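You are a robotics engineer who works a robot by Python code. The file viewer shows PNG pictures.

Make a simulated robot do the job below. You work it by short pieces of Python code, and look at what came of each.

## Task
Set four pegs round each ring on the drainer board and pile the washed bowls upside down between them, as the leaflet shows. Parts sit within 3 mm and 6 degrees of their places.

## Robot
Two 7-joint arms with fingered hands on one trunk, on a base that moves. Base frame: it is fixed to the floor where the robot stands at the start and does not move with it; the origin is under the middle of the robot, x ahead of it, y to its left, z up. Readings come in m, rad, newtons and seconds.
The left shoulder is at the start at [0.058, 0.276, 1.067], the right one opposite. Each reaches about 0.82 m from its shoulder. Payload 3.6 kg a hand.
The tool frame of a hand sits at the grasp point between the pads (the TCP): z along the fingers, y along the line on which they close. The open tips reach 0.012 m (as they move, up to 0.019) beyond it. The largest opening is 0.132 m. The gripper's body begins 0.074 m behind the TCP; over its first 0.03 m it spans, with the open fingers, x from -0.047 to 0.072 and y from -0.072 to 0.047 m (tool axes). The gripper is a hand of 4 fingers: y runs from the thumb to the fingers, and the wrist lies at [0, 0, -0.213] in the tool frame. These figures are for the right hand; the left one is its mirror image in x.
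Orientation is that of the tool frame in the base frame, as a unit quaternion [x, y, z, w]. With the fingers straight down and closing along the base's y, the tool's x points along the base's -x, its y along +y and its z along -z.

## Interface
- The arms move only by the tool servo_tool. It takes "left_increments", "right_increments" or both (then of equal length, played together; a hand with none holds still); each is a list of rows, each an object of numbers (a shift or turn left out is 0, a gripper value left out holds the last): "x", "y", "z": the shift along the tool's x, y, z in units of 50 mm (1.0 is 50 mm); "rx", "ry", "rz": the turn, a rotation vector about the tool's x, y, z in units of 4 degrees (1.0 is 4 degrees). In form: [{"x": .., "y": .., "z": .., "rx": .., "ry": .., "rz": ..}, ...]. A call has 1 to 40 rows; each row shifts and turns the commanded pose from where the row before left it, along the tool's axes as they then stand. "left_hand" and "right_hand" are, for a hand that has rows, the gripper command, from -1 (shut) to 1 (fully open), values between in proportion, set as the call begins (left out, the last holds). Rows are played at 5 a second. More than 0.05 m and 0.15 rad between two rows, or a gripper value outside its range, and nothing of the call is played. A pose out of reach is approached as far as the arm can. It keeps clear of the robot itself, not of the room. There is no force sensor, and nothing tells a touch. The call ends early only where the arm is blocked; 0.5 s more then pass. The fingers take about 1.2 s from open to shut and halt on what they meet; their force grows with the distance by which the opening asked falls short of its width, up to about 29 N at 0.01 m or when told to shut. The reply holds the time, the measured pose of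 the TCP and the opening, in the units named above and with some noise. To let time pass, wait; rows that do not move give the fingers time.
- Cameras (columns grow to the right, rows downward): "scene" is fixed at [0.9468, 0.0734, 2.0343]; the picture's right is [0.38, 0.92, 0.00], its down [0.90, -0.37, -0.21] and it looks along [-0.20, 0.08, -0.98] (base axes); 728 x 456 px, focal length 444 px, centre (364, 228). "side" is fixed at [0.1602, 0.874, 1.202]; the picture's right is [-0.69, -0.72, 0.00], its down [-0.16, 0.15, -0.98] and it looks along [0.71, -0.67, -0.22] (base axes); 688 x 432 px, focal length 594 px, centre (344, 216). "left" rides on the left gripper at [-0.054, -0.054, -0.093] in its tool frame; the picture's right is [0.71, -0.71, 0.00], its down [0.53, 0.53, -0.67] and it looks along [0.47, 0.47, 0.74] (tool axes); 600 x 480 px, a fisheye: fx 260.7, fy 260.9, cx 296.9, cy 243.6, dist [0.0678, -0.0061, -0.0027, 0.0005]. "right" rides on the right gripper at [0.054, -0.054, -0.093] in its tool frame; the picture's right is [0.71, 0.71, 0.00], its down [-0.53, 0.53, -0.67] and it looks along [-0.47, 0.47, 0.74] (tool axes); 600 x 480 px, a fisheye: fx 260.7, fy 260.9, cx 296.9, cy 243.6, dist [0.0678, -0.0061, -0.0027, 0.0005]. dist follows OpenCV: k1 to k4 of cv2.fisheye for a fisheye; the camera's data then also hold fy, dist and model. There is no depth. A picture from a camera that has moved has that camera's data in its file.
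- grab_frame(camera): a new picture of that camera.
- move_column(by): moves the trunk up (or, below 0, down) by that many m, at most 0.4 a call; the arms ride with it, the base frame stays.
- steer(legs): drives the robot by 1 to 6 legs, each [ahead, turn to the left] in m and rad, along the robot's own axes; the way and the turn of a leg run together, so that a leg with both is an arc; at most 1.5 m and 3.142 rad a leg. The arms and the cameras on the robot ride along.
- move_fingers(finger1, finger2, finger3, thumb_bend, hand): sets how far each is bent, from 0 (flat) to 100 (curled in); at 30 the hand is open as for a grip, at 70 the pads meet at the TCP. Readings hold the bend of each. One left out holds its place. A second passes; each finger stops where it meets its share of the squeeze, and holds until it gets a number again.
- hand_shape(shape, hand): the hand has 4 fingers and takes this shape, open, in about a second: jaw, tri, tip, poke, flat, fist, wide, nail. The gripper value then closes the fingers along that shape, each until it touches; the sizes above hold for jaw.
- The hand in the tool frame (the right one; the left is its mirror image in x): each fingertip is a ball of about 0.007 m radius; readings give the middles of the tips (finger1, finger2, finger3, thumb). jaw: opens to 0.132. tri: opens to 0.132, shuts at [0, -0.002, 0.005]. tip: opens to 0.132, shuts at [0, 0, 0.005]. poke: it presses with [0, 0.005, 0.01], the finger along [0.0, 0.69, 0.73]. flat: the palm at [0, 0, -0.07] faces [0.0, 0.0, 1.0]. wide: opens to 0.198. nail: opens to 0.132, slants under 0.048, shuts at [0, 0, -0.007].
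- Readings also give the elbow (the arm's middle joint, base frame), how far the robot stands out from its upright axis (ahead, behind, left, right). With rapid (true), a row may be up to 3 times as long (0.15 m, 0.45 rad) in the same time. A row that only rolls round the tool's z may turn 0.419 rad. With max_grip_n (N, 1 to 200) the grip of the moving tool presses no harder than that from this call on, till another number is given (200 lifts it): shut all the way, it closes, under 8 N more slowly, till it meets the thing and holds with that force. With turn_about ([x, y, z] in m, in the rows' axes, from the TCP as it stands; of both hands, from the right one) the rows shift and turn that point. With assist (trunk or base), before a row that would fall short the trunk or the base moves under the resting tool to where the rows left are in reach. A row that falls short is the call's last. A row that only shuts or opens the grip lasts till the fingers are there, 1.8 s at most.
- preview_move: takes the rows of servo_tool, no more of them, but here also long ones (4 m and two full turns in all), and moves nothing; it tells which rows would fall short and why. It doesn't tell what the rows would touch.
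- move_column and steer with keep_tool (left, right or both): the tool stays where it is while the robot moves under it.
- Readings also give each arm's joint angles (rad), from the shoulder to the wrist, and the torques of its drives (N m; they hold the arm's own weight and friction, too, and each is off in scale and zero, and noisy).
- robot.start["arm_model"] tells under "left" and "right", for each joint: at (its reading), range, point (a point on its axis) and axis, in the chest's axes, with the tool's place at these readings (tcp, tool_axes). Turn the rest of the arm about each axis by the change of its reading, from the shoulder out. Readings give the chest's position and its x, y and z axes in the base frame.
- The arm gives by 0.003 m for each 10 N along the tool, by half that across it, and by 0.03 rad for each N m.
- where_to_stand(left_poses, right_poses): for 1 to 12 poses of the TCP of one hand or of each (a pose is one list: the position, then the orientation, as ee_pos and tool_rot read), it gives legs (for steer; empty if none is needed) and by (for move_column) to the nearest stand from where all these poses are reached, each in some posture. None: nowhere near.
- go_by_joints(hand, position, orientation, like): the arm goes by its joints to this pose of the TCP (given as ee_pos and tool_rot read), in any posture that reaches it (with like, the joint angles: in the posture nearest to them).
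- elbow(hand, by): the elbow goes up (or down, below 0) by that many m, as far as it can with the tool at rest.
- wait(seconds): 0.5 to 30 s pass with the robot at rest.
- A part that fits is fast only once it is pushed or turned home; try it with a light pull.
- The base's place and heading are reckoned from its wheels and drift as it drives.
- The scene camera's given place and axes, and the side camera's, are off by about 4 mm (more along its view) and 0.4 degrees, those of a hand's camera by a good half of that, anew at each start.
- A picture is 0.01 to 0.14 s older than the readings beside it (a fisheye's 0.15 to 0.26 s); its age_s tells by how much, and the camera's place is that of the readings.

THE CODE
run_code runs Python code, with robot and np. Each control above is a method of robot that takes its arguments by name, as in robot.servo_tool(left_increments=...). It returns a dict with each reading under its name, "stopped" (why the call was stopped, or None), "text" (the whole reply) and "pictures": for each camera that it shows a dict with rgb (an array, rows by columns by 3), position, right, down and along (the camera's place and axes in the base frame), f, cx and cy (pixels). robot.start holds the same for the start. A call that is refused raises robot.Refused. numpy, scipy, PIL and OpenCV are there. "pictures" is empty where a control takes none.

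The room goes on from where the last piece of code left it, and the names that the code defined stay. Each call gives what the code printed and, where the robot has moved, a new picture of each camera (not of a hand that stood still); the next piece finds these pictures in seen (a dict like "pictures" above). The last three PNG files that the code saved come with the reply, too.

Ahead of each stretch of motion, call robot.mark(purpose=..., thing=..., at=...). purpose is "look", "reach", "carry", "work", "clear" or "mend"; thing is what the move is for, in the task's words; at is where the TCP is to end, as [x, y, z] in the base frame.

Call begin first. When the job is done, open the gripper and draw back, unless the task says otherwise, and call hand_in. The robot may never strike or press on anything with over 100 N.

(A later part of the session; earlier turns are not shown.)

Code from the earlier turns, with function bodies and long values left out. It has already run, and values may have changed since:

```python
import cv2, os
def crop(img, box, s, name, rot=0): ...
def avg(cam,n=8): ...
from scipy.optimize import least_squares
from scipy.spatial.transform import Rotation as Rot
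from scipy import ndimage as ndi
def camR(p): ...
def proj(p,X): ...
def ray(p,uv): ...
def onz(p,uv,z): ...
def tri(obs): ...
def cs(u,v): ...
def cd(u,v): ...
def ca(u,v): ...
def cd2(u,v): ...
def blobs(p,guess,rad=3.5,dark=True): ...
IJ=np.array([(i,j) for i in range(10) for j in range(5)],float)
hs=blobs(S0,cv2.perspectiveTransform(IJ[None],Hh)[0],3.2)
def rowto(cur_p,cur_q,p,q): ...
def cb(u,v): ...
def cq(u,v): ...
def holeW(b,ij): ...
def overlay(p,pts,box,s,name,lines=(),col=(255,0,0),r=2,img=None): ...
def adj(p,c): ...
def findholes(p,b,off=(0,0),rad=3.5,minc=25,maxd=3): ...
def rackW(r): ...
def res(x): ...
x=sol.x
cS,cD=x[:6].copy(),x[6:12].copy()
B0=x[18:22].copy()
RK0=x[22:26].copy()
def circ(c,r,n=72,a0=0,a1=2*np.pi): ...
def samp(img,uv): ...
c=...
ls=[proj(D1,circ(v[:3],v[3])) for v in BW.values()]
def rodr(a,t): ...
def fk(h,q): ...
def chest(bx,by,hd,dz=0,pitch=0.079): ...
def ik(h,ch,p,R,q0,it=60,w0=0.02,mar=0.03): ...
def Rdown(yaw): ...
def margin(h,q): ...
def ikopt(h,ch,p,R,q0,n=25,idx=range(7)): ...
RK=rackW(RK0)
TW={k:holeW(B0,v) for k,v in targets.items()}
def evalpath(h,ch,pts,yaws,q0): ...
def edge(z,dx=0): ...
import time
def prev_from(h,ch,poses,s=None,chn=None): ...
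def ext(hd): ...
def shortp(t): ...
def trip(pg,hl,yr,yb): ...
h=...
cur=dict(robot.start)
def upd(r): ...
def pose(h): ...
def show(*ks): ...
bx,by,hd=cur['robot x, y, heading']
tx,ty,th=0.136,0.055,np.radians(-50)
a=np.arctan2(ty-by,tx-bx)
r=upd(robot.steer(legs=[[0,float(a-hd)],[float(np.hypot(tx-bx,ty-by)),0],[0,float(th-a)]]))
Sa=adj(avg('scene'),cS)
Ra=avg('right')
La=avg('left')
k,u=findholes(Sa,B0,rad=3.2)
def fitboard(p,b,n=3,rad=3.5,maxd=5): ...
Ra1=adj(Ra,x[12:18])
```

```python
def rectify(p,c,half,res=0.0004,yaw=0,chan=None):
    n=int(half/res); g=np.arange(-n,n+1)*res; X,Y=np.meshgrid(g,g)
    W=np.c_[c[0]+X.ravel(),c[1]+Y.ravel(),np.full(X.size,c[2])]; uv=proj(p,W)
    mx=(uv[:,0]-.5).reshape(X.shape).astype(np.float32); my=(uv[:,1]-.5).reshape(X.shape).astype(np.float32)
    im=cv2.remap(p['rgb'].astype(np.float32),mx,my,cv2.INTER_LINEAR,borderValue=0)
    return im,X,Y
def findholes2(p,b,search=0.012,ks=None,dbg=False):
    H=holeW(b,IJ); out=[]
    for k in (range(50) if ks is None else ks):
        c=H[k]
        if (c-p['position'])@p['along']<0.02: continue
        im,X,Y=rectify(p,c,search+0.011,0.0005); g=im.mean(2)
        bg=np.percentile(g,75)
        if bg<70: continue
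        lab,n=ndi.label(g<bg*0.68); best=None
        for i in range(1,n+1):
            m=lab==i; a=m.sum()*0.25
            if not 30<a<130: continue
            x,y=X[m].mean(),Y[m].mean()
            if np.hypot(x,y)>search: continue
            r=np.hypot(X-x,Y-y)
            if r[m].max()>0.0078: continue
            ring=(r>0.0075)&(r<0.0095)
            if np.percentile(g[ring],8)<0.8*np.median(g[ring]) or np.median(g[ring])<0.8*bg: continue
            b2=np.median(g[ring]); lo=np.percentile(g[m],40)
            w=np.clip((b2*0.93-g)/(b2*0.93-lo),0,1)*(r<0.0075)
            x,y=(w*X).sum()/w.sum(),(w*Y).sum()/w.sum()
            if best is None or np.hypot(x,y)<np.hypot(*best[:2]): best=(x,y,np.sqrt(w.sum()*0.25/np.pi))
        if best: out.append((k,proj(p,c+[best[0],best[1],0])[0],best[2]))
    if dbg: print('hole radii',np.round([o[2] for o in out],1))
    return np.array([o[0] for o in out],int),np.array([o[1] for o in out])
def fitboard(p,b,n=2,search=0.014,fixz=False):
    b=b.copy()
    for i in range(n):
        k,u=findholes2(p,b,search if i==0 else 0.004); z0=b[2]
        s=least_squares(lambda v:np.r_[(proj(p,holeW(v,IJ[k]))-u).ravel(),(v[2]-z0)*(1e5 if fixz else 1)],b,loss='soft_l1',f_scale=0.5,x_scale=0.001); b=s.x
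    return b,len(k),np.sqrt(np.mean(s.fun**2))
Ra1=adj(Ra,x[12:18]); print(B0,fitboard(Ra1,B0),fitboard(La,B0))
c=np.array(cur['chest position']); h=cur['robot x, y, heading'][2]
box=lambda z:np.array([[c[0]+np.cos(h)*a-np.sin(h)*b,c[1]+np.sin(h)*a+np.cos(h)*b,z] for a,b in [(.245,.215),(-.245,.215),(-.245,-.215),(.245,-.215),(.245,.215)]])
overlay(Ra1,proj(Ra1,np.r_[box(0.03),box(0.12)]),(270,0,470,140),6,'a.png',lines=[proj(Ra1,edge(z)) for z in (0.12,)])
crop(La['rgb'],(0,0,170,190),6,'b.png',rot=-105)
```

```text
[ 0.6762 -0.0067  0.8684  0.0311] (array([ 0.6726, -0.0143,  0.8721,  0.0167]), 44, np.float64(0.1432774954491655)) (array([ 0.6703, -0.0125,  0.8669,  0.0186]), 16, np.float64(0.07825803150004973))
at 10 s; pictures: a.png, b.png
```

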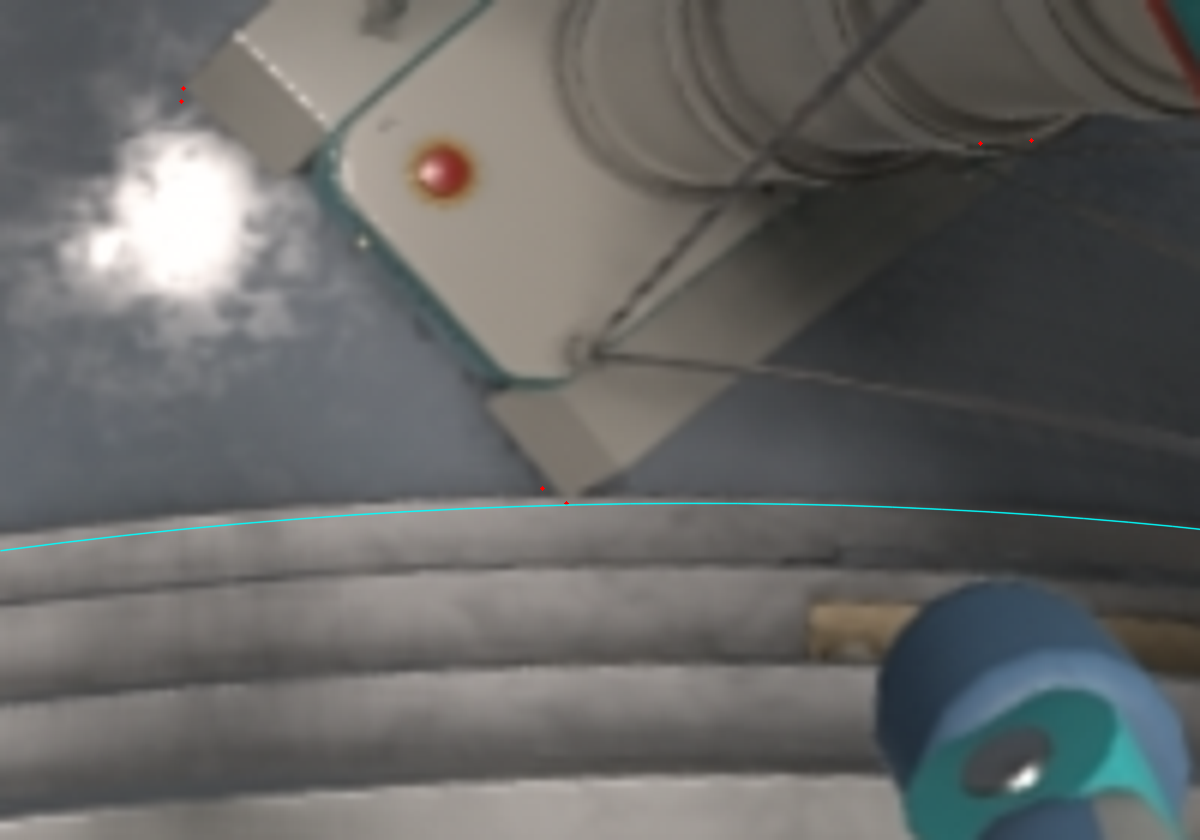

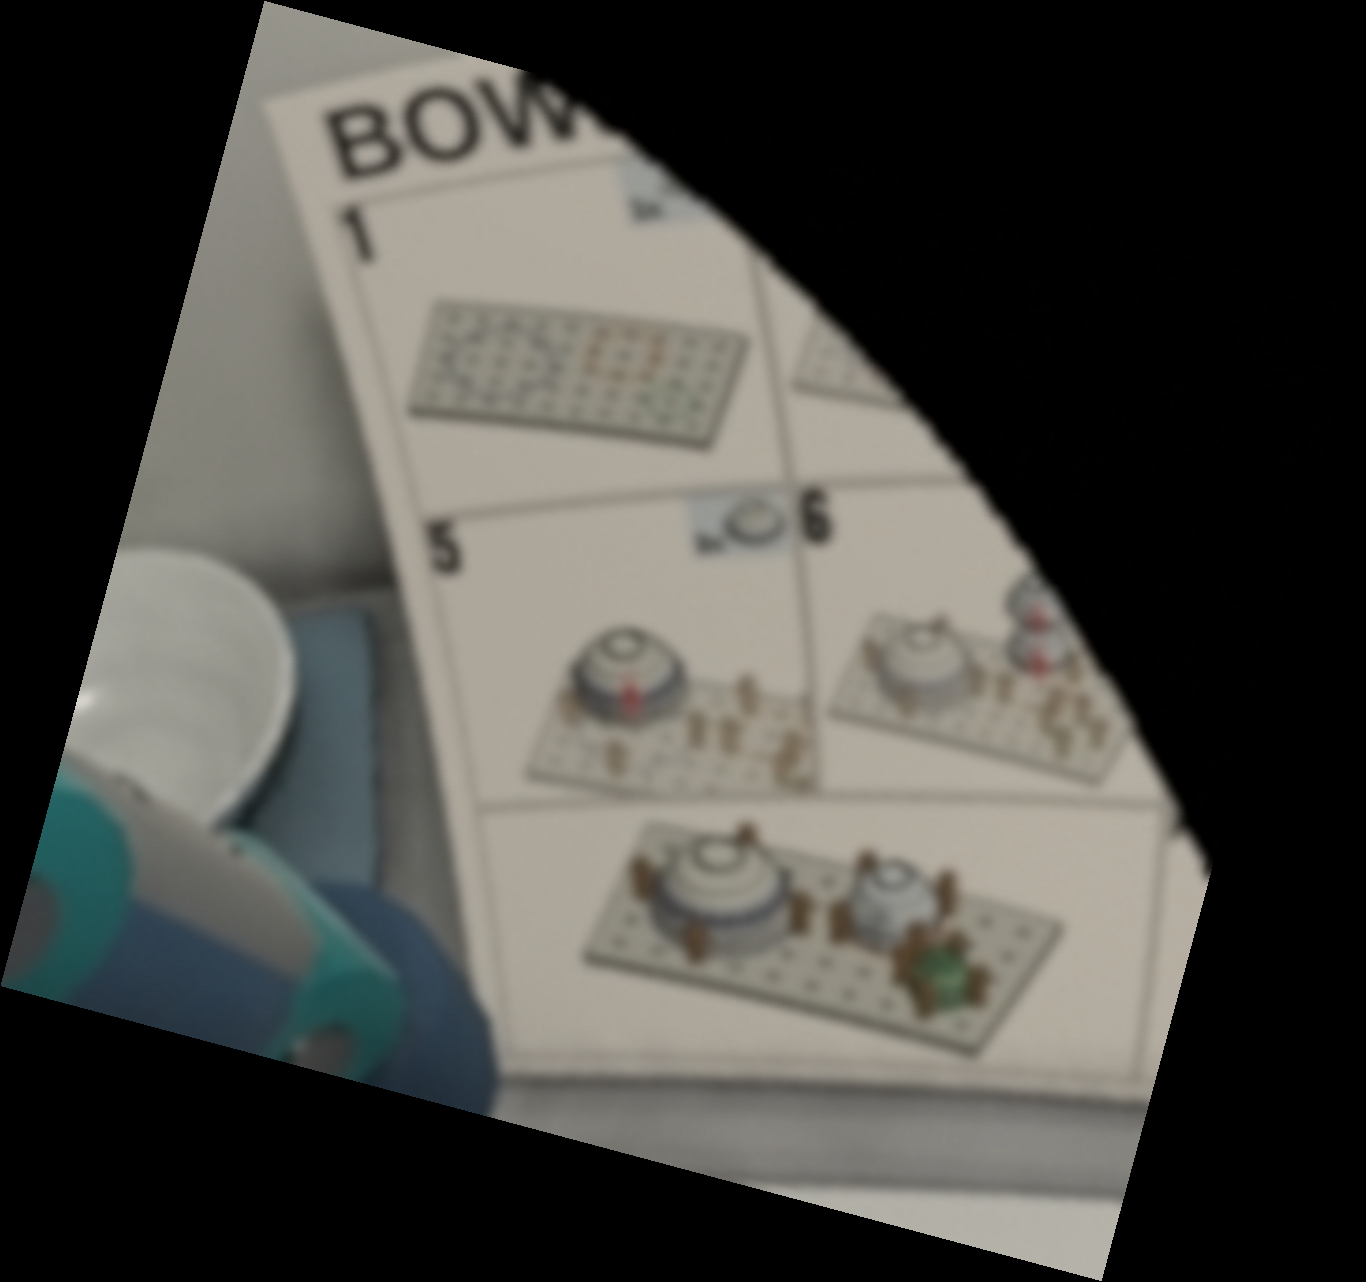

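```python
def chest_now(): return np.array(cur['chest position']),np.array(cur['chest axes']).T
def chest_after(fwd=0,turn=0):
    c,R=chest_now(); h=np.arctan2(R[1,0],R[0,0]); Rz=rodr([0,0,1],turn)
    return c+fwd*np.array([np.cos(h+turn/2),np.sin(h+turn/2),0]),Rz@R
def T2(b_from,b_to):
    R=rodr([0,0,1],b_to[3]-b_from[3]); return lambda P:(np.atleast_2d(P)-b_from[:3])@R.T+b_to[:3]
Bc=np.array([0.671,-0.013,0.8684,0.018]); T=T2(B0,Bc); RKc=T(RK)
for turn in (-8,-12):
    ch=chest_after(0,np.radians(turn))
    for yr,yb in ((46,-44),(-44,-44),(46,46)):
      for pg,hl in ((RKc[5],holeW(Bc,(2,4))[0]),(RKc[11],holeW(Bc,(4,2))[0])):
        print(turn,yr,yb,shortp(prev_from('left',ch,(trip(pg,hl,yr,yb)*2)[:14],s=cur)))
```

```text
-8 46 -44 OK
-8 46 -44 OK
-8 -44 -44 OK
-8 -44 -44 OK
-8 46 46 OK
-8 46 46 OK
-12 46 -44 row 3, 11 (row 3: joint 2, 3 at its end (1 is at the shoulder) | short by 0.014 m and 0.0 rad
-12 46 -44 row 3, 11 (row 3: joint 2, 3 at its end (1 is at the shoulder) | short by 0.006 m and 0.0 rad
-12 -44 -44 row 3, 11 (row 3: joint 2, 3 at its end (1 is at the shoulder) | short by 0.014 m and 0.0 rad
-12 -44 -44 row 3, 11 (row 3: joint 2, 3 at its end (1 is at the shoulder) | short by 0.006 m and 0.0 rad
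-12 46 46 row 3, 11 (row 3: joint 2, 3 at its end (1 is at the shoulder) | short by 0.013 m and 0.0 rad
-12 46 46 row 3, 11 (row 3: joint 2, 3 at its end (1 is at the shoulder) | short by 0.007 m and 0.0 rad
at 10 s; pictures: scene, side
```

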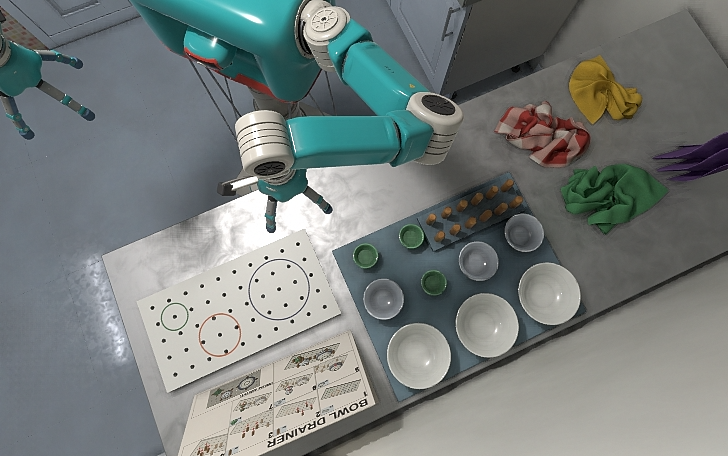

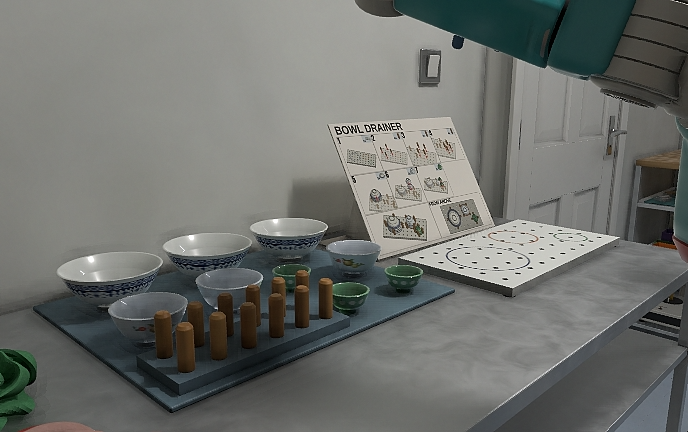

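```python
robot.mark(purpose='mend',thing='base clear of the table shelf',at=[0.66,-0.02,1.26])
c0=chest_now()
r=upd(robot.steer(legs=[[-0.015,-0.115]])); show('chest position','robot x, y, heading','left_ee_pos','clock')
c1=chest_now(); print('moved',c1[0]-c0[0],np.arctan2(c1[1][1,0],c1[1][0,0]))
La=avg('left',4); Ra1=adj(avg('right',4),x[12:18]); print(fitboard(Ra1,Bc),fitboard(La,Bc))
overlay(Ra1,[],(270,0,470,140),5,'a.png')
```

```text
chest position [0.1547, 0.0907, 1.2163]
robot x, y, heading [0.1546, 0.0928, -0.988]
left_ee_pos [0.6547, -0.0141, 1.262]
clock 11.9
moved [-0.0052  0.0126  0.0008] -0.9841529080085304
(array([ 0.6707, -0.0214,  0.8694,  0.0045]), 38, np.float64(0.15429299585624925)) (array([ 0.6716, -0.0168,  0.8673,  0.0069]), 22, np.float64(0.0791704026680369))
at 12 s; pictures: scene, right, left, side, a.png
```

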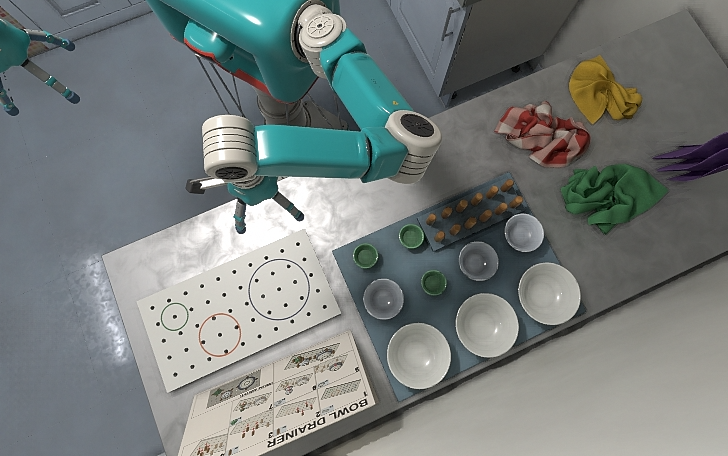

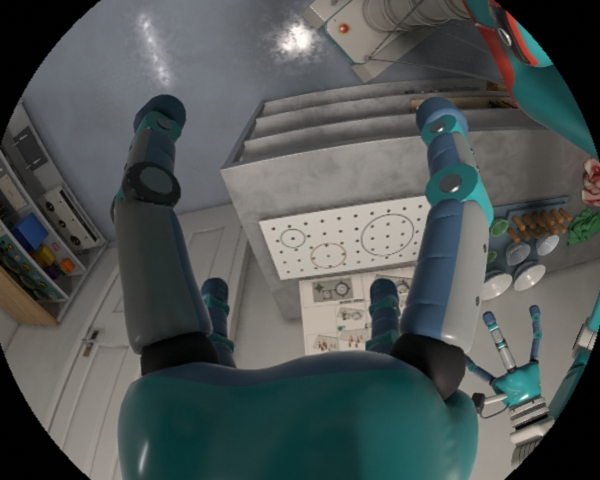

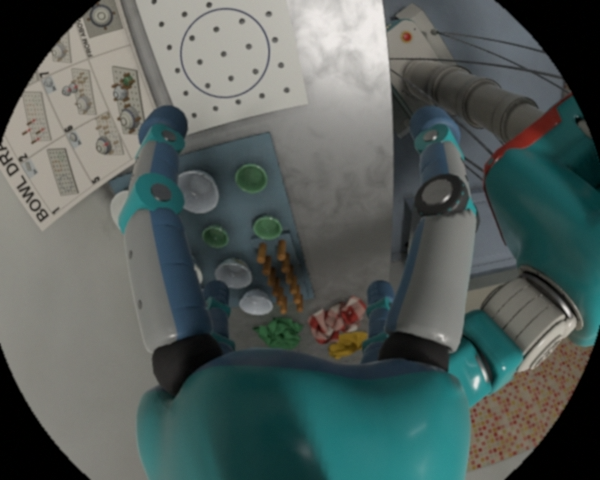

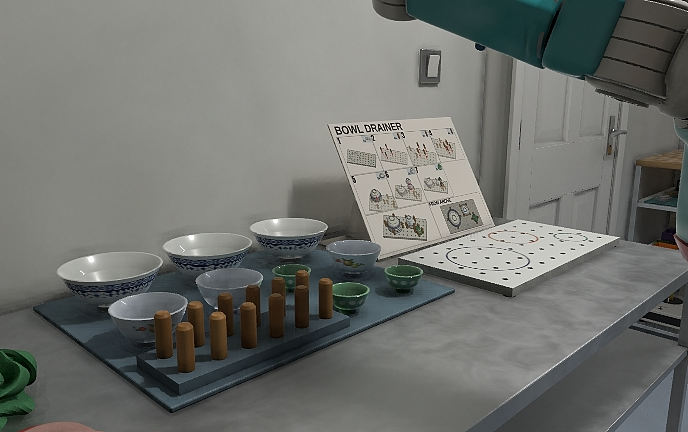

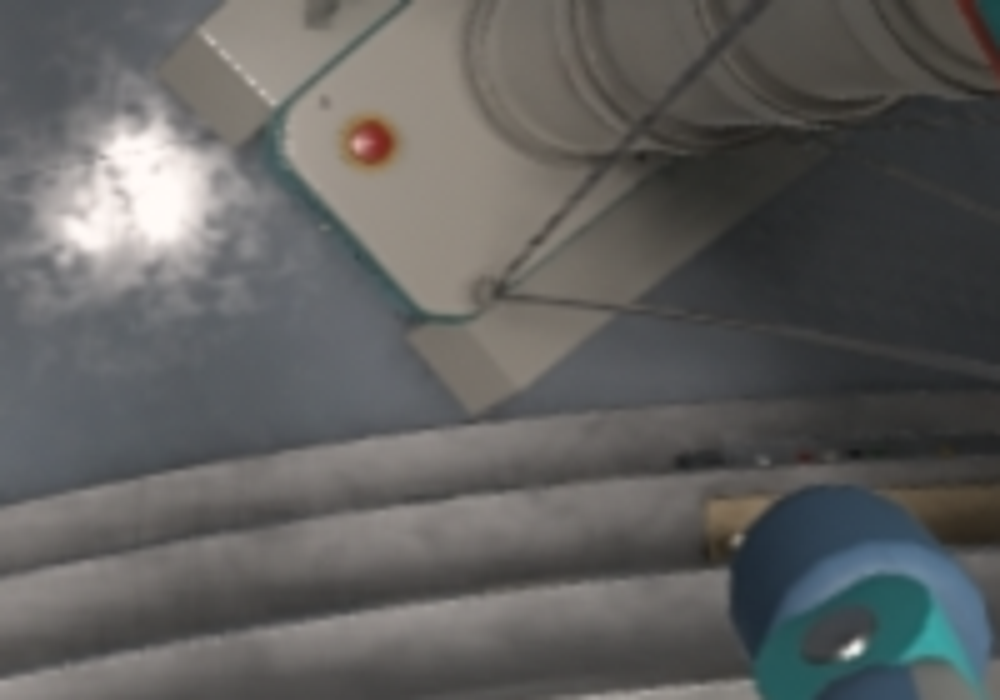

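```python
from scipy.spatial.transform import Slerp
a_=np.sqrt(.5); ce,se=0.7443,0.6678
MR={'left':np.array([[a_,-a_,0],[a_*ce,a_*ce,-se],[a_*se,a_*se,ce]]),'right':np.array([[a_,a_,0],[-a_*ce,a_*ce,-se],[-a_*se,a_*se,ce]])}
for h_ in MR: MR[h_]=Rot.from_matrix(MR[h_]).as_matrix()
MP={'left':np.array([-0.0537,-0.0537,-0.0925]),'right':np.array([0.0537,-0.0537,-0.0925])}
def toolof(h,p):
    R=Rot.from_matrix(camR(p).T@MR[h]).as_matrix(); return p['position']-R@MP[h],R
def tcp(h): return toolof(h,robot.grab_frame(camera=h)['pictures'][h])
CMD={}; LOG=[]
def resync(*hs_):
    for h in hs_ or ('left','right'): CMD[h]=tcp(h)
def traj(start,wps,sm=0.6,w=0.55):
    # wps: (pos,R,speed m/s); returns poses at 5 Hz, smoothed
    P=[np.array(start[0],float)];Q=[Rot.from_matrix(start[1])];Tt=[0]
    for p,R,v in wps:
        q=Rot.from_matrix(R) if R is not None else Q[-1]; p=np.array(p,float)
        Tt.append(Tt[-1]+max(np.linalg.norm(p-P[-1])/v,(Q[-1].inv()*q).magnitude()/w,0.02)); P.append(p);Q.append(q)
    P=np.array(P);Tt=np.array(Tt); sl=Slerp(Tt,Rot.concatenate(Q))
    n=max(1,int(np.ceil((Tt[-1]+sm)/0.2-1e-6))); ts=np.arange(1,n+1)*(Tt[-1]+sm)/n
    off=np.linspace(0,sm,15); wt=np.hanning(17)[1:-1]; wt/=wt.sum(); out=[]
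    for t in ts:
        tt=np.clip(t-off,0,Tt[-1]); out.append((np.array([np.interp(tt,Tt,P[:,k])@wt for k in range(3)]),sl(tt).mean(weights=wt).as_matrix()))
    return out
def torows(start,poses):
    p,R=start; rows=[]
    for p2,R2 in poses:
        d=R.T@(p2-p)/0.05; r=Rot.from_matrix(R.T@R2).as_rotvec()/np.radians(4)
        rows.append(dict(zip(('x','y','z','rx','ry','rz'),map(float,np.r_[d,r])))); p,R=p2,R2
    return rows
def gv(o,mx=0.132): return float(np.clip(2*o/mx-1,-1,1))
def play(tr,grip={},check=True,**kw):
    n=max(len(t) for t in tr.values()); tr={h:t+[t[-1]]*(n-len(t)) for h,t in tr.items()}
    for i in range(0,n,40):
        a={h+'_increments':torows(CMD[h],t[i:i+40]) for h,t in tr.items()}
        if check:
            t=robot.preview_move(**a)['text']
            if 'fall short' in t: raise RuntimeError(t[:600])
        a.update({h+'_hand':g for h,g in grip.items()}); r=upd(robot.servo_tool(**a,**kw))
        for h,t in tr.items(): CMD[h]=t[i:i+40][-1]
        if r.get('stopped'): resync(*tr); raise RuntimeError(r['stopped'])
    return r
def go(h,wps,grip=None,sm=0.6,**kw):
    r=play({h:traj(CMD[h],wps,sm)},{} if grip is None else {h:grip},**kw); rep(h); return r
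def rep(h):
    p,R=tcp(h); LOG.append((h,p,R,np.array(cur[h+'_ee_pos'])))
    print(h,'tcp',p,'err mm',((p-CMD[h][0])*1000).round(1),'rot err deg',np.degrees(Rot.from_matrix(R@CMD[h][1].T).as_rotvec()).round(2),'open',cur[h+'_opening'],'t',cur['clock'])
def grip(h,g,n=1,**kw):
    r=upd(robot.servo_tool(**{h+'_increments':[{'x':0.0}]*n,h+'_hand':g},**kw)); rep(h); return r
resync(); print(CMD['left'],cur['left_ee_pos'],CMD['right'][0],cur['right_ee_pos'])
Bc=np.array([0.6712,-0.018,0.8680,0.006]); T=T2(B0,Bc); RKc=T(RK)
YR=Rdown(np.radians(45.5)); YB=Rdown(np.radians(-44.5))
pg=RKc[11]; robot.mark(purpose='reach',thing='peg',at=[float(pg[0]),float(pg[1]),0.913])
go('left',[([0.78,0.27,1.08],Rdown(0),0.22),([pg[0],pg[1],0.975],YR,0.2)],grip=gv(0.042))
show('left_joint angles','left_fingertips','left_bend','left_elbow','chest position')
```

```text
(array([ 0.6542, -0.0144,  1.2636]), array([[-0.5543,  0.8323, -0.0005],
       [ 0.8323,  0.5543,  0.0009],
       [ 0.0011,  0.0001, -1.    ]])) [0.6547, -0.0141, 1.262] [ 0.3224 -0.2906  1.3331] [0.3227, -0.2892, 1.3317]
left tcp [0.8049 0.549  0.9753] err mm [-3.5 -1.5  0.3] rot err deg [-0.02  0.14 -0.23] open 0.0421 t 16.9
left_joint angles [1.367, 2.356, -2.339, 1.234, -0.852, 1.023, -1.009]
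left_fingertips [[-0.0273, 0.0001, 0.0052], [0.0, 0.0278, 0.0049], [0.0279, -0.0001, 0.0056], [-0.0003, -0.0287, 0.005]]
left_bend [57.0, 57.0, 57.0, 57.0]
left_elbow [0.5628, 0.4677, 1.3228]
chest position [0.1544, 0.0922, 1.2157]
at 17 s; pictures: scene, left, side
```

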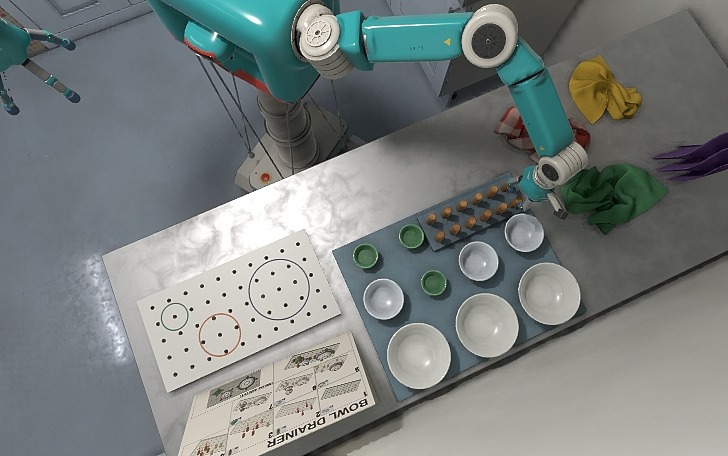

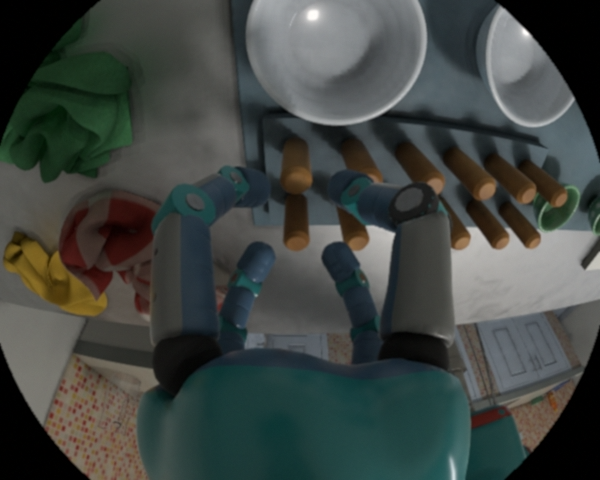

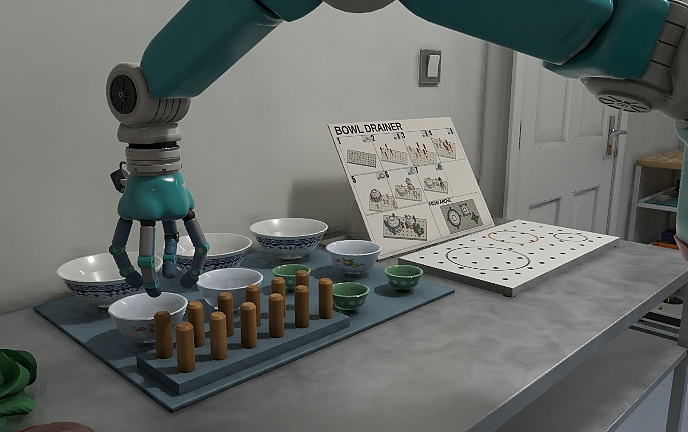

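```python
def getcmd(h,n=6):
    rg=np.random.default_rng(1); D=[];W=[]; tm=np.array(cur[h+'_fingertips']).mean(0)
    for i in range(n):
        d=np.eye(3)[i%3]*(1 if i<3 else -1)*1.5+rg.uniform(-.01,.01,3)
        r=robot.preview_move(**{h+'_increments':[dict(x=float(d[0]/.05),y=float(d[1]/.05),z=float(d[2]/.05))]})
        W.append(np.array(r[h+' fingertips at the last pose, as now bent (base frame)']).mean(0)); D.append(d+[0,0,tm[2]])
    D=np.array(D);W=np.array(W); R=Rot.align_vectors(W-W.mean(0),D-D.mean(0))[0].as_matrix()
    return W.mean(0)-R@D.mean(0),R
t0=time.time(); pc,Rc=getcmd('left'); print(time.time()-t0,pc,CMD['left'][0],tcp('left')[0],cur['left_ee_pos'],np.degrees(Rot.from_matrix(Rc@CMD['left'][1].T).as_rotvec()))
Lh=avg('left',6); VIEWS=[('rack',Lh)]
ls=[]
for P_ in RKc:
    ls+= [proj(Lh,circ(P_,0.0065,24)),proj(Lh,circ(P_-[0,0,0.004],0.0095,24)),proj(Lh,circ(P_-[0,0,0.056],0.0095,24))]
overlay(Lh,[],(240,100,580,270),4.5,'a.png',lines=ls)
overlay(Lh,[],(250,120,390,260),8,'b.png')
```

```text
Traceback (most recent call last):
  File "code21", line 10, in <module>
    t0=time.time(); pc,Rc=getcmd('left'); print(time.time()-t0,pc,CMD['left'][0],tcp('left')[0],cur['left_ee_pos'],np.degrees(Rot.from_matrix(Rc@CMD['left'][1].T).as_rotvec()))
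                          ~~~~~~^^^^^^^^
  File "code21", line 6, in getcmd
    r=robot.preview_move(**{h+'_increments':[dict(x=float(d[0]/.05),y=float(d[1]/.05),z=float(d[2]/.05))]})
Refused: 30.004728649880104 is not a number from -30 to 30
at 17 s; pictures: none, as the robot has not moved
```

```python
def getcmd(h,n=6):
    rg=np.random.default_rng(1); D=[];W=[]; tm=np.array(cur[h+'_fingertips']).mean(0)
    for i in range(n):
        d=np.eye(3)[i%3]*(1 if i%6<3 else -1)*1.2+rg.uniform(-.01,.01,3)
        r=robot.preview_move(**{h+'_increments':[dict(x=float(d[0]/.05),y=float(d[1]/.05),z=float(d[2]/.05))]})
        W.append(np.array(r[h+' fingertips at the last pose, as now bent (base frame)']).mean(0)); D.append(d+[0,0,tm[2]])
    D=np.array(D);W=np.array(W); R=Rot.align_vectors(W-W.mean(0),D-D.mean(0))[0].as_matrix()
    return W.mean(0)-R@D.mean(0),R
t0=time.time(); pc,Rc=getcmd('left'); print(time.time()-t0,pc,CMD['left'][0],tcp('left')[0],cur['left_ee_pos'],np.degrees(Rot.from_matrix(Rc@CMD['left'][1].T).as_rotvec()))
Lh=avg('left',6); VIEWS=[('rack',Lh)]
ls=[]
for P_ in RKc:
    ls+= [proj(Lh,circ(P_,0.0065,24)),proj(Lh,circ(P_-[0,0,0.004],0.0095,24)),proj(Lh,circ(P_-[0,0,0.056],0.0095,24))]
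overlay(Lh,[],(240,100,580,270),4.5,'a.png',lines=ls)
overlay(Lh,[],(250,120,390,260),8,'b.png')
```

```text
4.486173629760742 [0.8079 0.5509 0.9746] [0.8085 0.5505 0.975 ] [0.8049 0.549  0.9753] [0.8063, 0.5488, 0.9742] [-0.0674 -0.0065  0.0367]
at 17 s; pictures: scene, side, a.png, b.png
```

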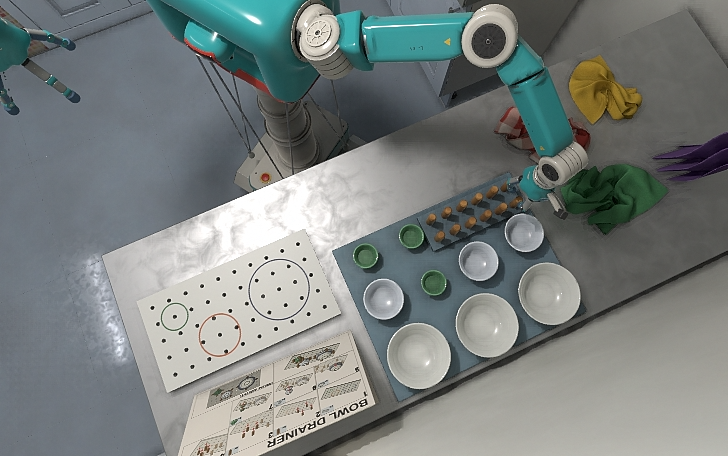

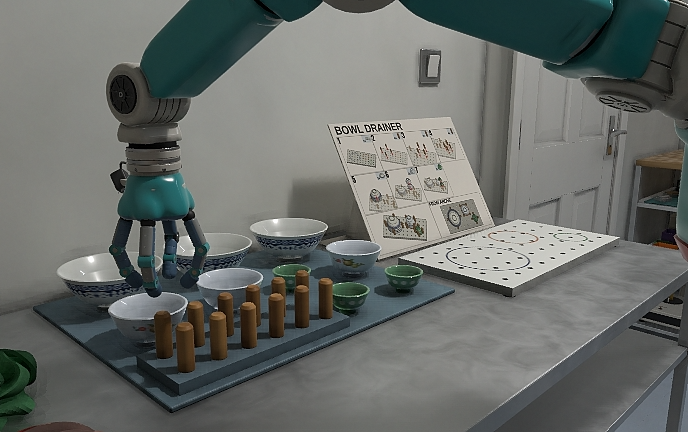

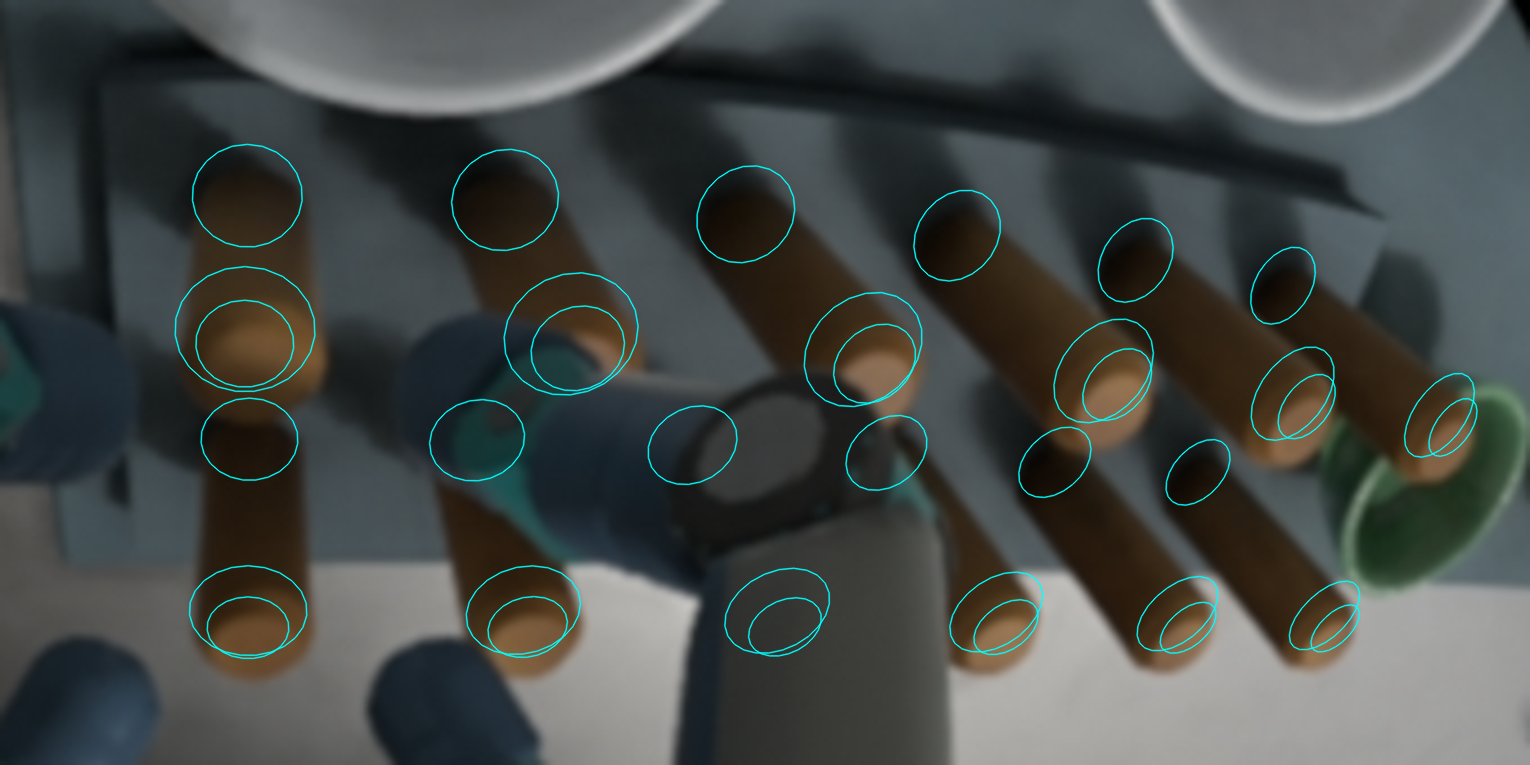

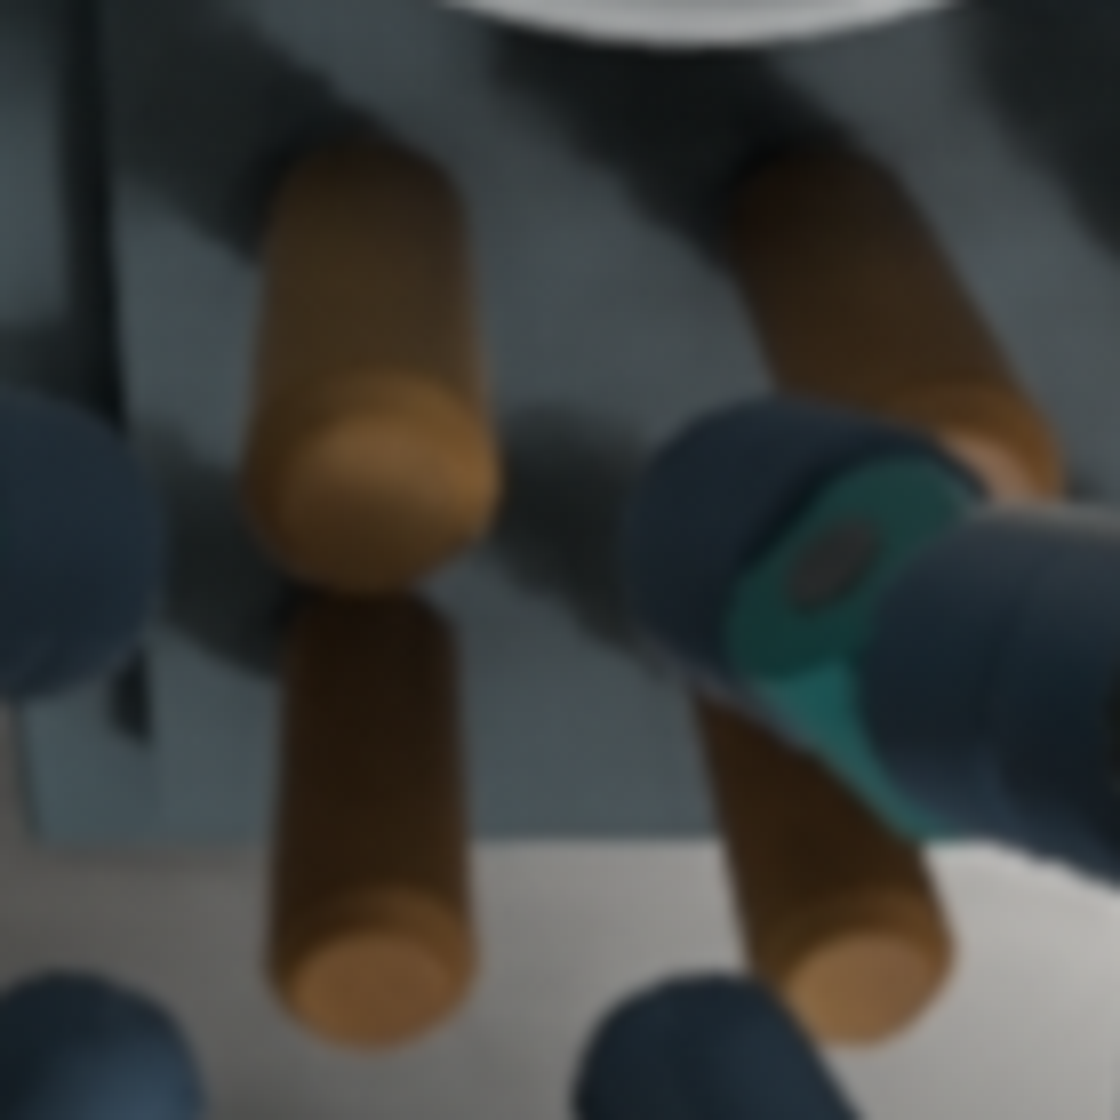

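```python
from scipy.spatial import ConvexHull
PEG=dict(r=0.0095,rt=0.0065,ch=0.004,L=0.056)
def pegcontour(campos,top,axis,g,step=0.0015):
    # returns local coords (ring-weight, angle, depth) of outline points; axis points from base to top
    e1=np.cross(axis,[0,1,0.]); e1/=np.linalg.norm(e1); e2=np.cross(axis,e1); a=np.linspace(0,2*np.pi,64,endpoint=False)
    loc=np.concatenate([np.c_[np.cos(a)*r,np.sin(a)*r,np.full(64,-d)] for r,d in ((g['rt'],0),(g['r'],g['ch']),(g['r'],g['L']))])
    E=np.array([e1,e2,axis]); W=top+loc@E; v=top-axis*g['L']/2-campos; v/=np.linalg.norm(v)
    u1=np.cross(v,[0.3,0.5,0.1]);u1/=np.linalg.norm(u1);u2=np.cross(v,u1); d=W-campos; q=np.c_[d@u1,d@u2]/(d@v)[:,None]
    hv=ConvexHull(q).vertices; Wt=[]
    for i,j in zip(hv,np.roll(hv,-1)):
        n=max(1,int(np.linalg.norm(W[i]-W[j])/step))
        for s in np.arange(n)/n:
            w=np.zeros(192); w[i]+=1-s; w[j]+=s; Wt.append(w)
    return np.array(Wt)
_a=np.linspace(0,2*np.pi,64,endpoint=False)
def pegpts(Wt,top,axis,g):
    e1=np.cross(axis,[0,1,0.]); e1/=np.linalg.norm(e1); e2=np.cross(axis,e1)
    loc=np.concatenate([np.c_[np.cos(_a)*r,np.sin(_a)*r,np.full(64,-d)] for r,d in ((g['rt'],0),(g['r'],g['ch']),(g['r'],g['L']))])
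    return top+(Wt@loc)@np.array([e1,e2,axis])
def normals(uv):
    t=np.roll(uv,-1,0)-np.roll(uv,1,0); n=np.c_[t[:,1],-t[:,0]]; n/=np.linalg.norm(n,axis=1)[:,None]+1e-9
    if ((uv-uv.mean(0))*n).sum()<0: n=-n
    return n
def orange(c): return (c[...,0]-c[...,2])/(c.sum(-1)+12)
def pegedges(p,uv,n,L=5):
    s=np.arange(-L-3,L+3.01,0.25); pr=samp(p['rgb'],(uv[:,None]+n[:,None]*s[None,:,None]).reshape(-1,2)).reshape(len(uv),len(s),3)
    o=orange(pr); off=np.full(len(uv),np.nan)
    for i in range(len(uv)):
        m=o[i]>0.08
        idx=[k for k in range(12,len(s)-13) if m[k] and not m[k+1]]
        if not idx: continue
        k=min(idx,key=lambda k:abs(s[k])); a,b=k-12,k+12
        for _ in range(2):
            ci,co=pr[i,a],pr[i,b]
            if orange(ci)<0.13 or orange(co)>0.045 or np.linalg.norm(ci-co)<14: k=None;break
            f=(pr[i,a:b+1]-co)@(ci-co)/((ci-co)@(ci-co)); j=np.where((f[:-1]>=.5)&(f[1:]<.5))[0]
            if len(j)==0: k=None;break
            j=j[np.argmin(abs(j-12))]; e=s[a+j]+0.25*(f[j]-.5)/(f[j]-f[j+1]); k=int(np.clip(a+j,12,len(s)-13)); a,b=k-12,k+12
        if k is not None: off[i]=e
    return off
UP=np.array([0,0,1.])
def fitrack(p,rk,ids,g,free=(),L=5):
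    rk=np.array(rk,float); g=dict(g)
    for it in range(3):
        obs=[]
        for i in ids:
            top=rackW(rk)[i]; Wt=pegcontour(p['position'],top,UP,g); uv=proj(p,pegpts(Wt,top,UP,g)); n=normals(uv); off=pegedges(p,uv,n,L if it==0 else 2.5); ok=~np.isnan(off)
            obs.append((i,Wt[ok],n[ok],uv[ok]+n[ok]*off[ok,None]))
        def f(v):
            g2=dict(g); g2.update(zip(free,v[4:])); Tp=rackW(v[:4])
            return np.concatenate([((proj(p,pegpts(Wt,Tp[i],UP,g2))-e)*n).sum(1) for i,Wt,n,e in obs if len(e)])
        s=least_squares(f,np.r_[rk,[g[k] for k in free]],loss='cauchy',f_scale=0.4,x_scale=0.001); rk=s.x[:4]; g.update(zip(free,s.x[4:]))
    return rk,g,obs,np.median(abs(s.fun))
rk=np.r_[RKc[0],RK0[3]+Bc[3]-B0[3]]; print(rk)
rk,g,obs,e=fitrack(Lh,rk,range(12),PEG,('r','rt','ch','L')); print(rk,g,e,[len(o[3]) for o in obs],rackW(rk)[11])
overlay(Lh,np.concatenate([o[3] for o in obs]),(260,120,580,260),4.5,'a.png',lines=[proj(Lh,pegpts(pegcontour(Lh['position'],t,UP,g),t,UP,g)) for t in rackW(rk)],r=1)
```

```text
[0.7605 0.3251 0.9274 0.0092]
[0.7561 0.3243 0.928  0.0079] {'r': np.float64(0.009561621409650506), 'rt': np.float64(0.006800747980083548), 'ch': np.float64(0.00377629405952168), 'L': np.float64(0.05757536890884414)} 0.16382787422838735 [138, 123, 62, 0, 76, 122, 105, 90, 111, 112, 68, 121] [0.8043 0.5497 0.928 ]
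at 17 s; pictures: a.png
```

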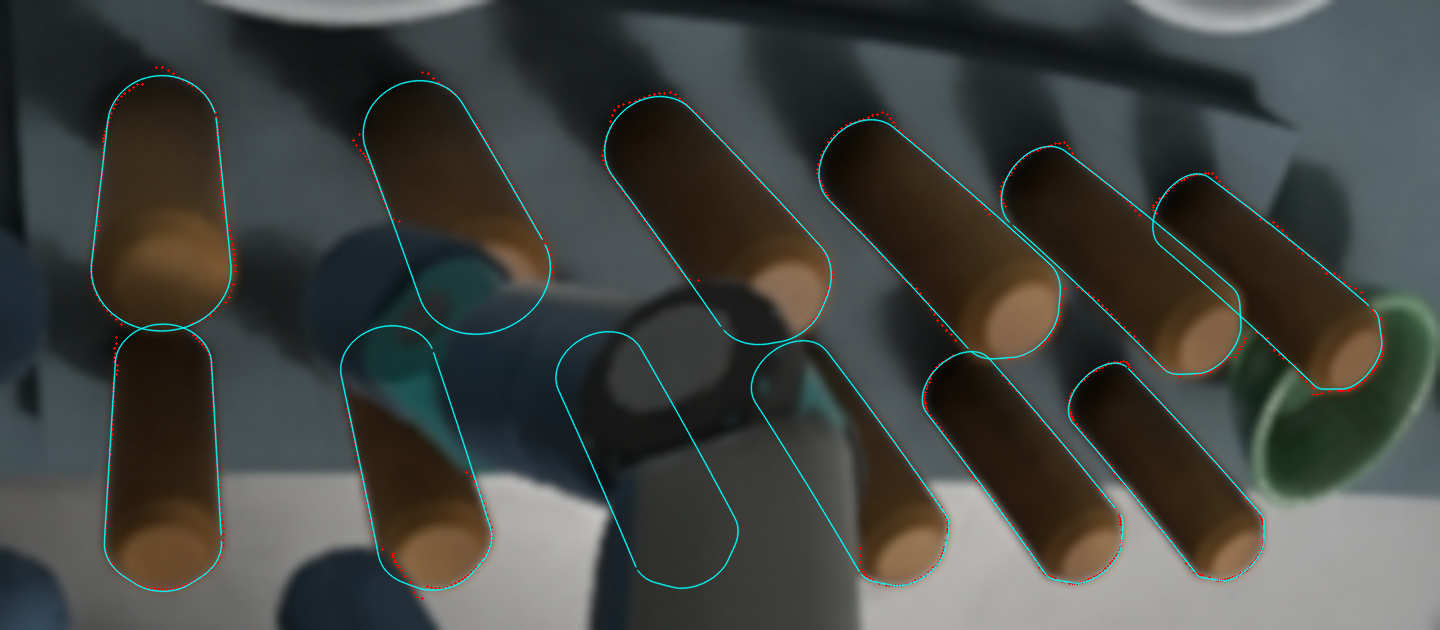

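```python
PEG=g; RKc=rackW(rk); RKp=rk.copy()
CMD['left']=(CMD['left'][0],CMD['left'][1])
pg=RKc[11]+[0,-0.0007,0]; e_=tcp('left')[0]-CMD['left'][0]
go('left',[([pg[0]-e_[0],pg[1]-e_[1],0.914],YR,0.08)])
show('left_joint angles','left_joint torques')
Lg=avg('left',6); VIEWS.append(('rack',Lg))
rk2,_,obs,e=fitrack(Lg,rk,range(12),PEG); print(rk2,e,rackW(rk2)[11],[len(o[3]) for o in obs])
```

```text
left tcp [0.8049 0.5512 0.9143] err mm [-2.9  0.8  0.3] rot err deg [-0.09  0.34 -0.25] open 0.0421 t 18.7
left_joint angles [1.897, 2.48, -2.56, 1.127, -1.232, 1.107, -0.915]
left_joint torques [-4.17, -6.75, 4.85, -2.03, 0.03, -0.11, -0.04]
[0.7559 0.3242 0.9277 0.0075] 0.2149987095896107 [0.8042 0.5496 0.9277] [100, 102, 103, 7, 40, 96, 66, 78, 82, 77, 24, 122]
at 19 s; pictures: scene, left, side
```

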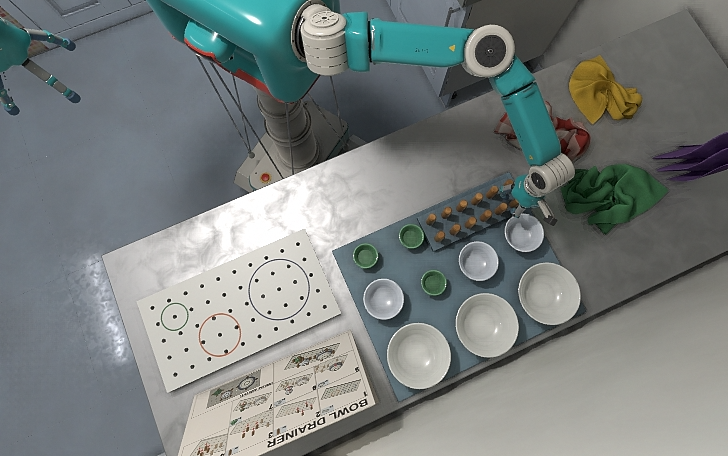

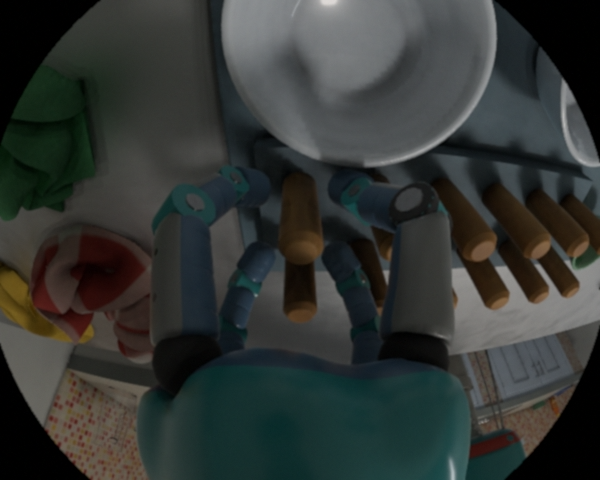

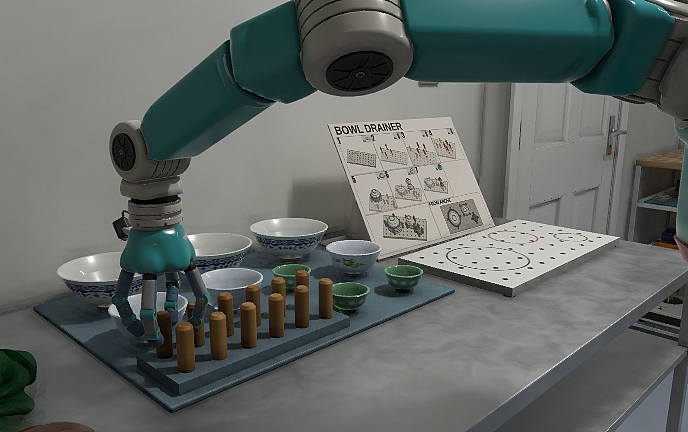

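```python
grip('left',-1.0); show('left_fingertips','left_bend','left_joint torques')
Lc=avg('left',6)
def fitpeg(p,top,axis,g,L=5,prior=None,mask=None):
    # free: top (3) and tilt (2); returns top, axis
    top=np.array(top,float); axis=np.array(axis,float); t0=top.copy(); a0=axis.copy()
    e1=np.cross(a0,[0,1,0.]); e1/=np.linalg.norm(e1); e2=np.cross(a0,e1); v=np.zeros(5)
    def un(v): a=a0+v[3]*e1+v[4]*e2; return t0+v[:3],a/np.linalg.norm(a)
    for it in range(3):
        top,axis=un(v); Wt=pegcontour(p['position'],top,axis,g,0.001); uv=proj(p,pegpts(Wt,top,axis,g)); n=normals(uv); off=pegedges(p,uv,n,L if it==0 else 2.5); ok=~np.isnan(off)
        Wt,n,e=Wt[ok],n[ok],uv[ok]+n[ok]*off[ok,None]
        f=lambda v:np.r_[((proj(p,pegpts(Wt,*un(v),g))-e)*n).sum(1),v*(prior if prior is not None else np.zeros(5))]
        s=least_squares(f,v,loss='cauchy',f_scale=0.4,x_scale=[.001,.001,.001,.02,.02]); v=s.x
    return (*un(v),e,np.median(abs(s.fun)))
for im in (Lg,Lc):
    top,ax,e,m=fitpeg(im,rackW(rk2)[11],UP,PEG); pt,Rt=toolof('left',im); print(top,ax,len(e),m,'in tool',Rt.T@(top-pt),Rt.T@(top-ax*PEG['L']-pt))
overlay(Lc,e,(240,150,360,290),7,'a.png',lines=[proj(Lc,pegpts(pegcontour(Lc['position'],top,ax,PEG),top,ax,PEG))],r=1)
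```

```text
left tcp [0.8051 0.5513 0.9145] err mm [-2.7  0.8  0.5] rot err deg [-0.08  0.34 -0.28] open 0.0153 t 20.2
left_fingertips [[-0.0148, 0.0003, 0.0055], [0.0, 0.0145, 0.0048], [0.0117, 0.0002, 0.0049], [-0.0008, -0.0134, 0.0035]]
left_bend [65.0, 65.0, 67.0, 65.0]
left_joint torques [-3.31, -5.75, 4.19, -2.16, -0.04, -0.04, -0.07]
[0.8065 0.5494 0.9295] [ 0.0389 -0.0082  0.9992] 160 0.3228656697259585 in tool [ 0.0002 -0.0024 -0.0153] [ 0.0012 -0.0007  0.0423]
[0.8077 0.5515 0.9315] [0.0534 0.0081 0.9985] 93 0.3122050933681222 in tool [-0.0019 -0.0016 -0.0169] [0.0003 0.0001 0.0406]
at 20 s; pictures: scene, left, side, a.png
```

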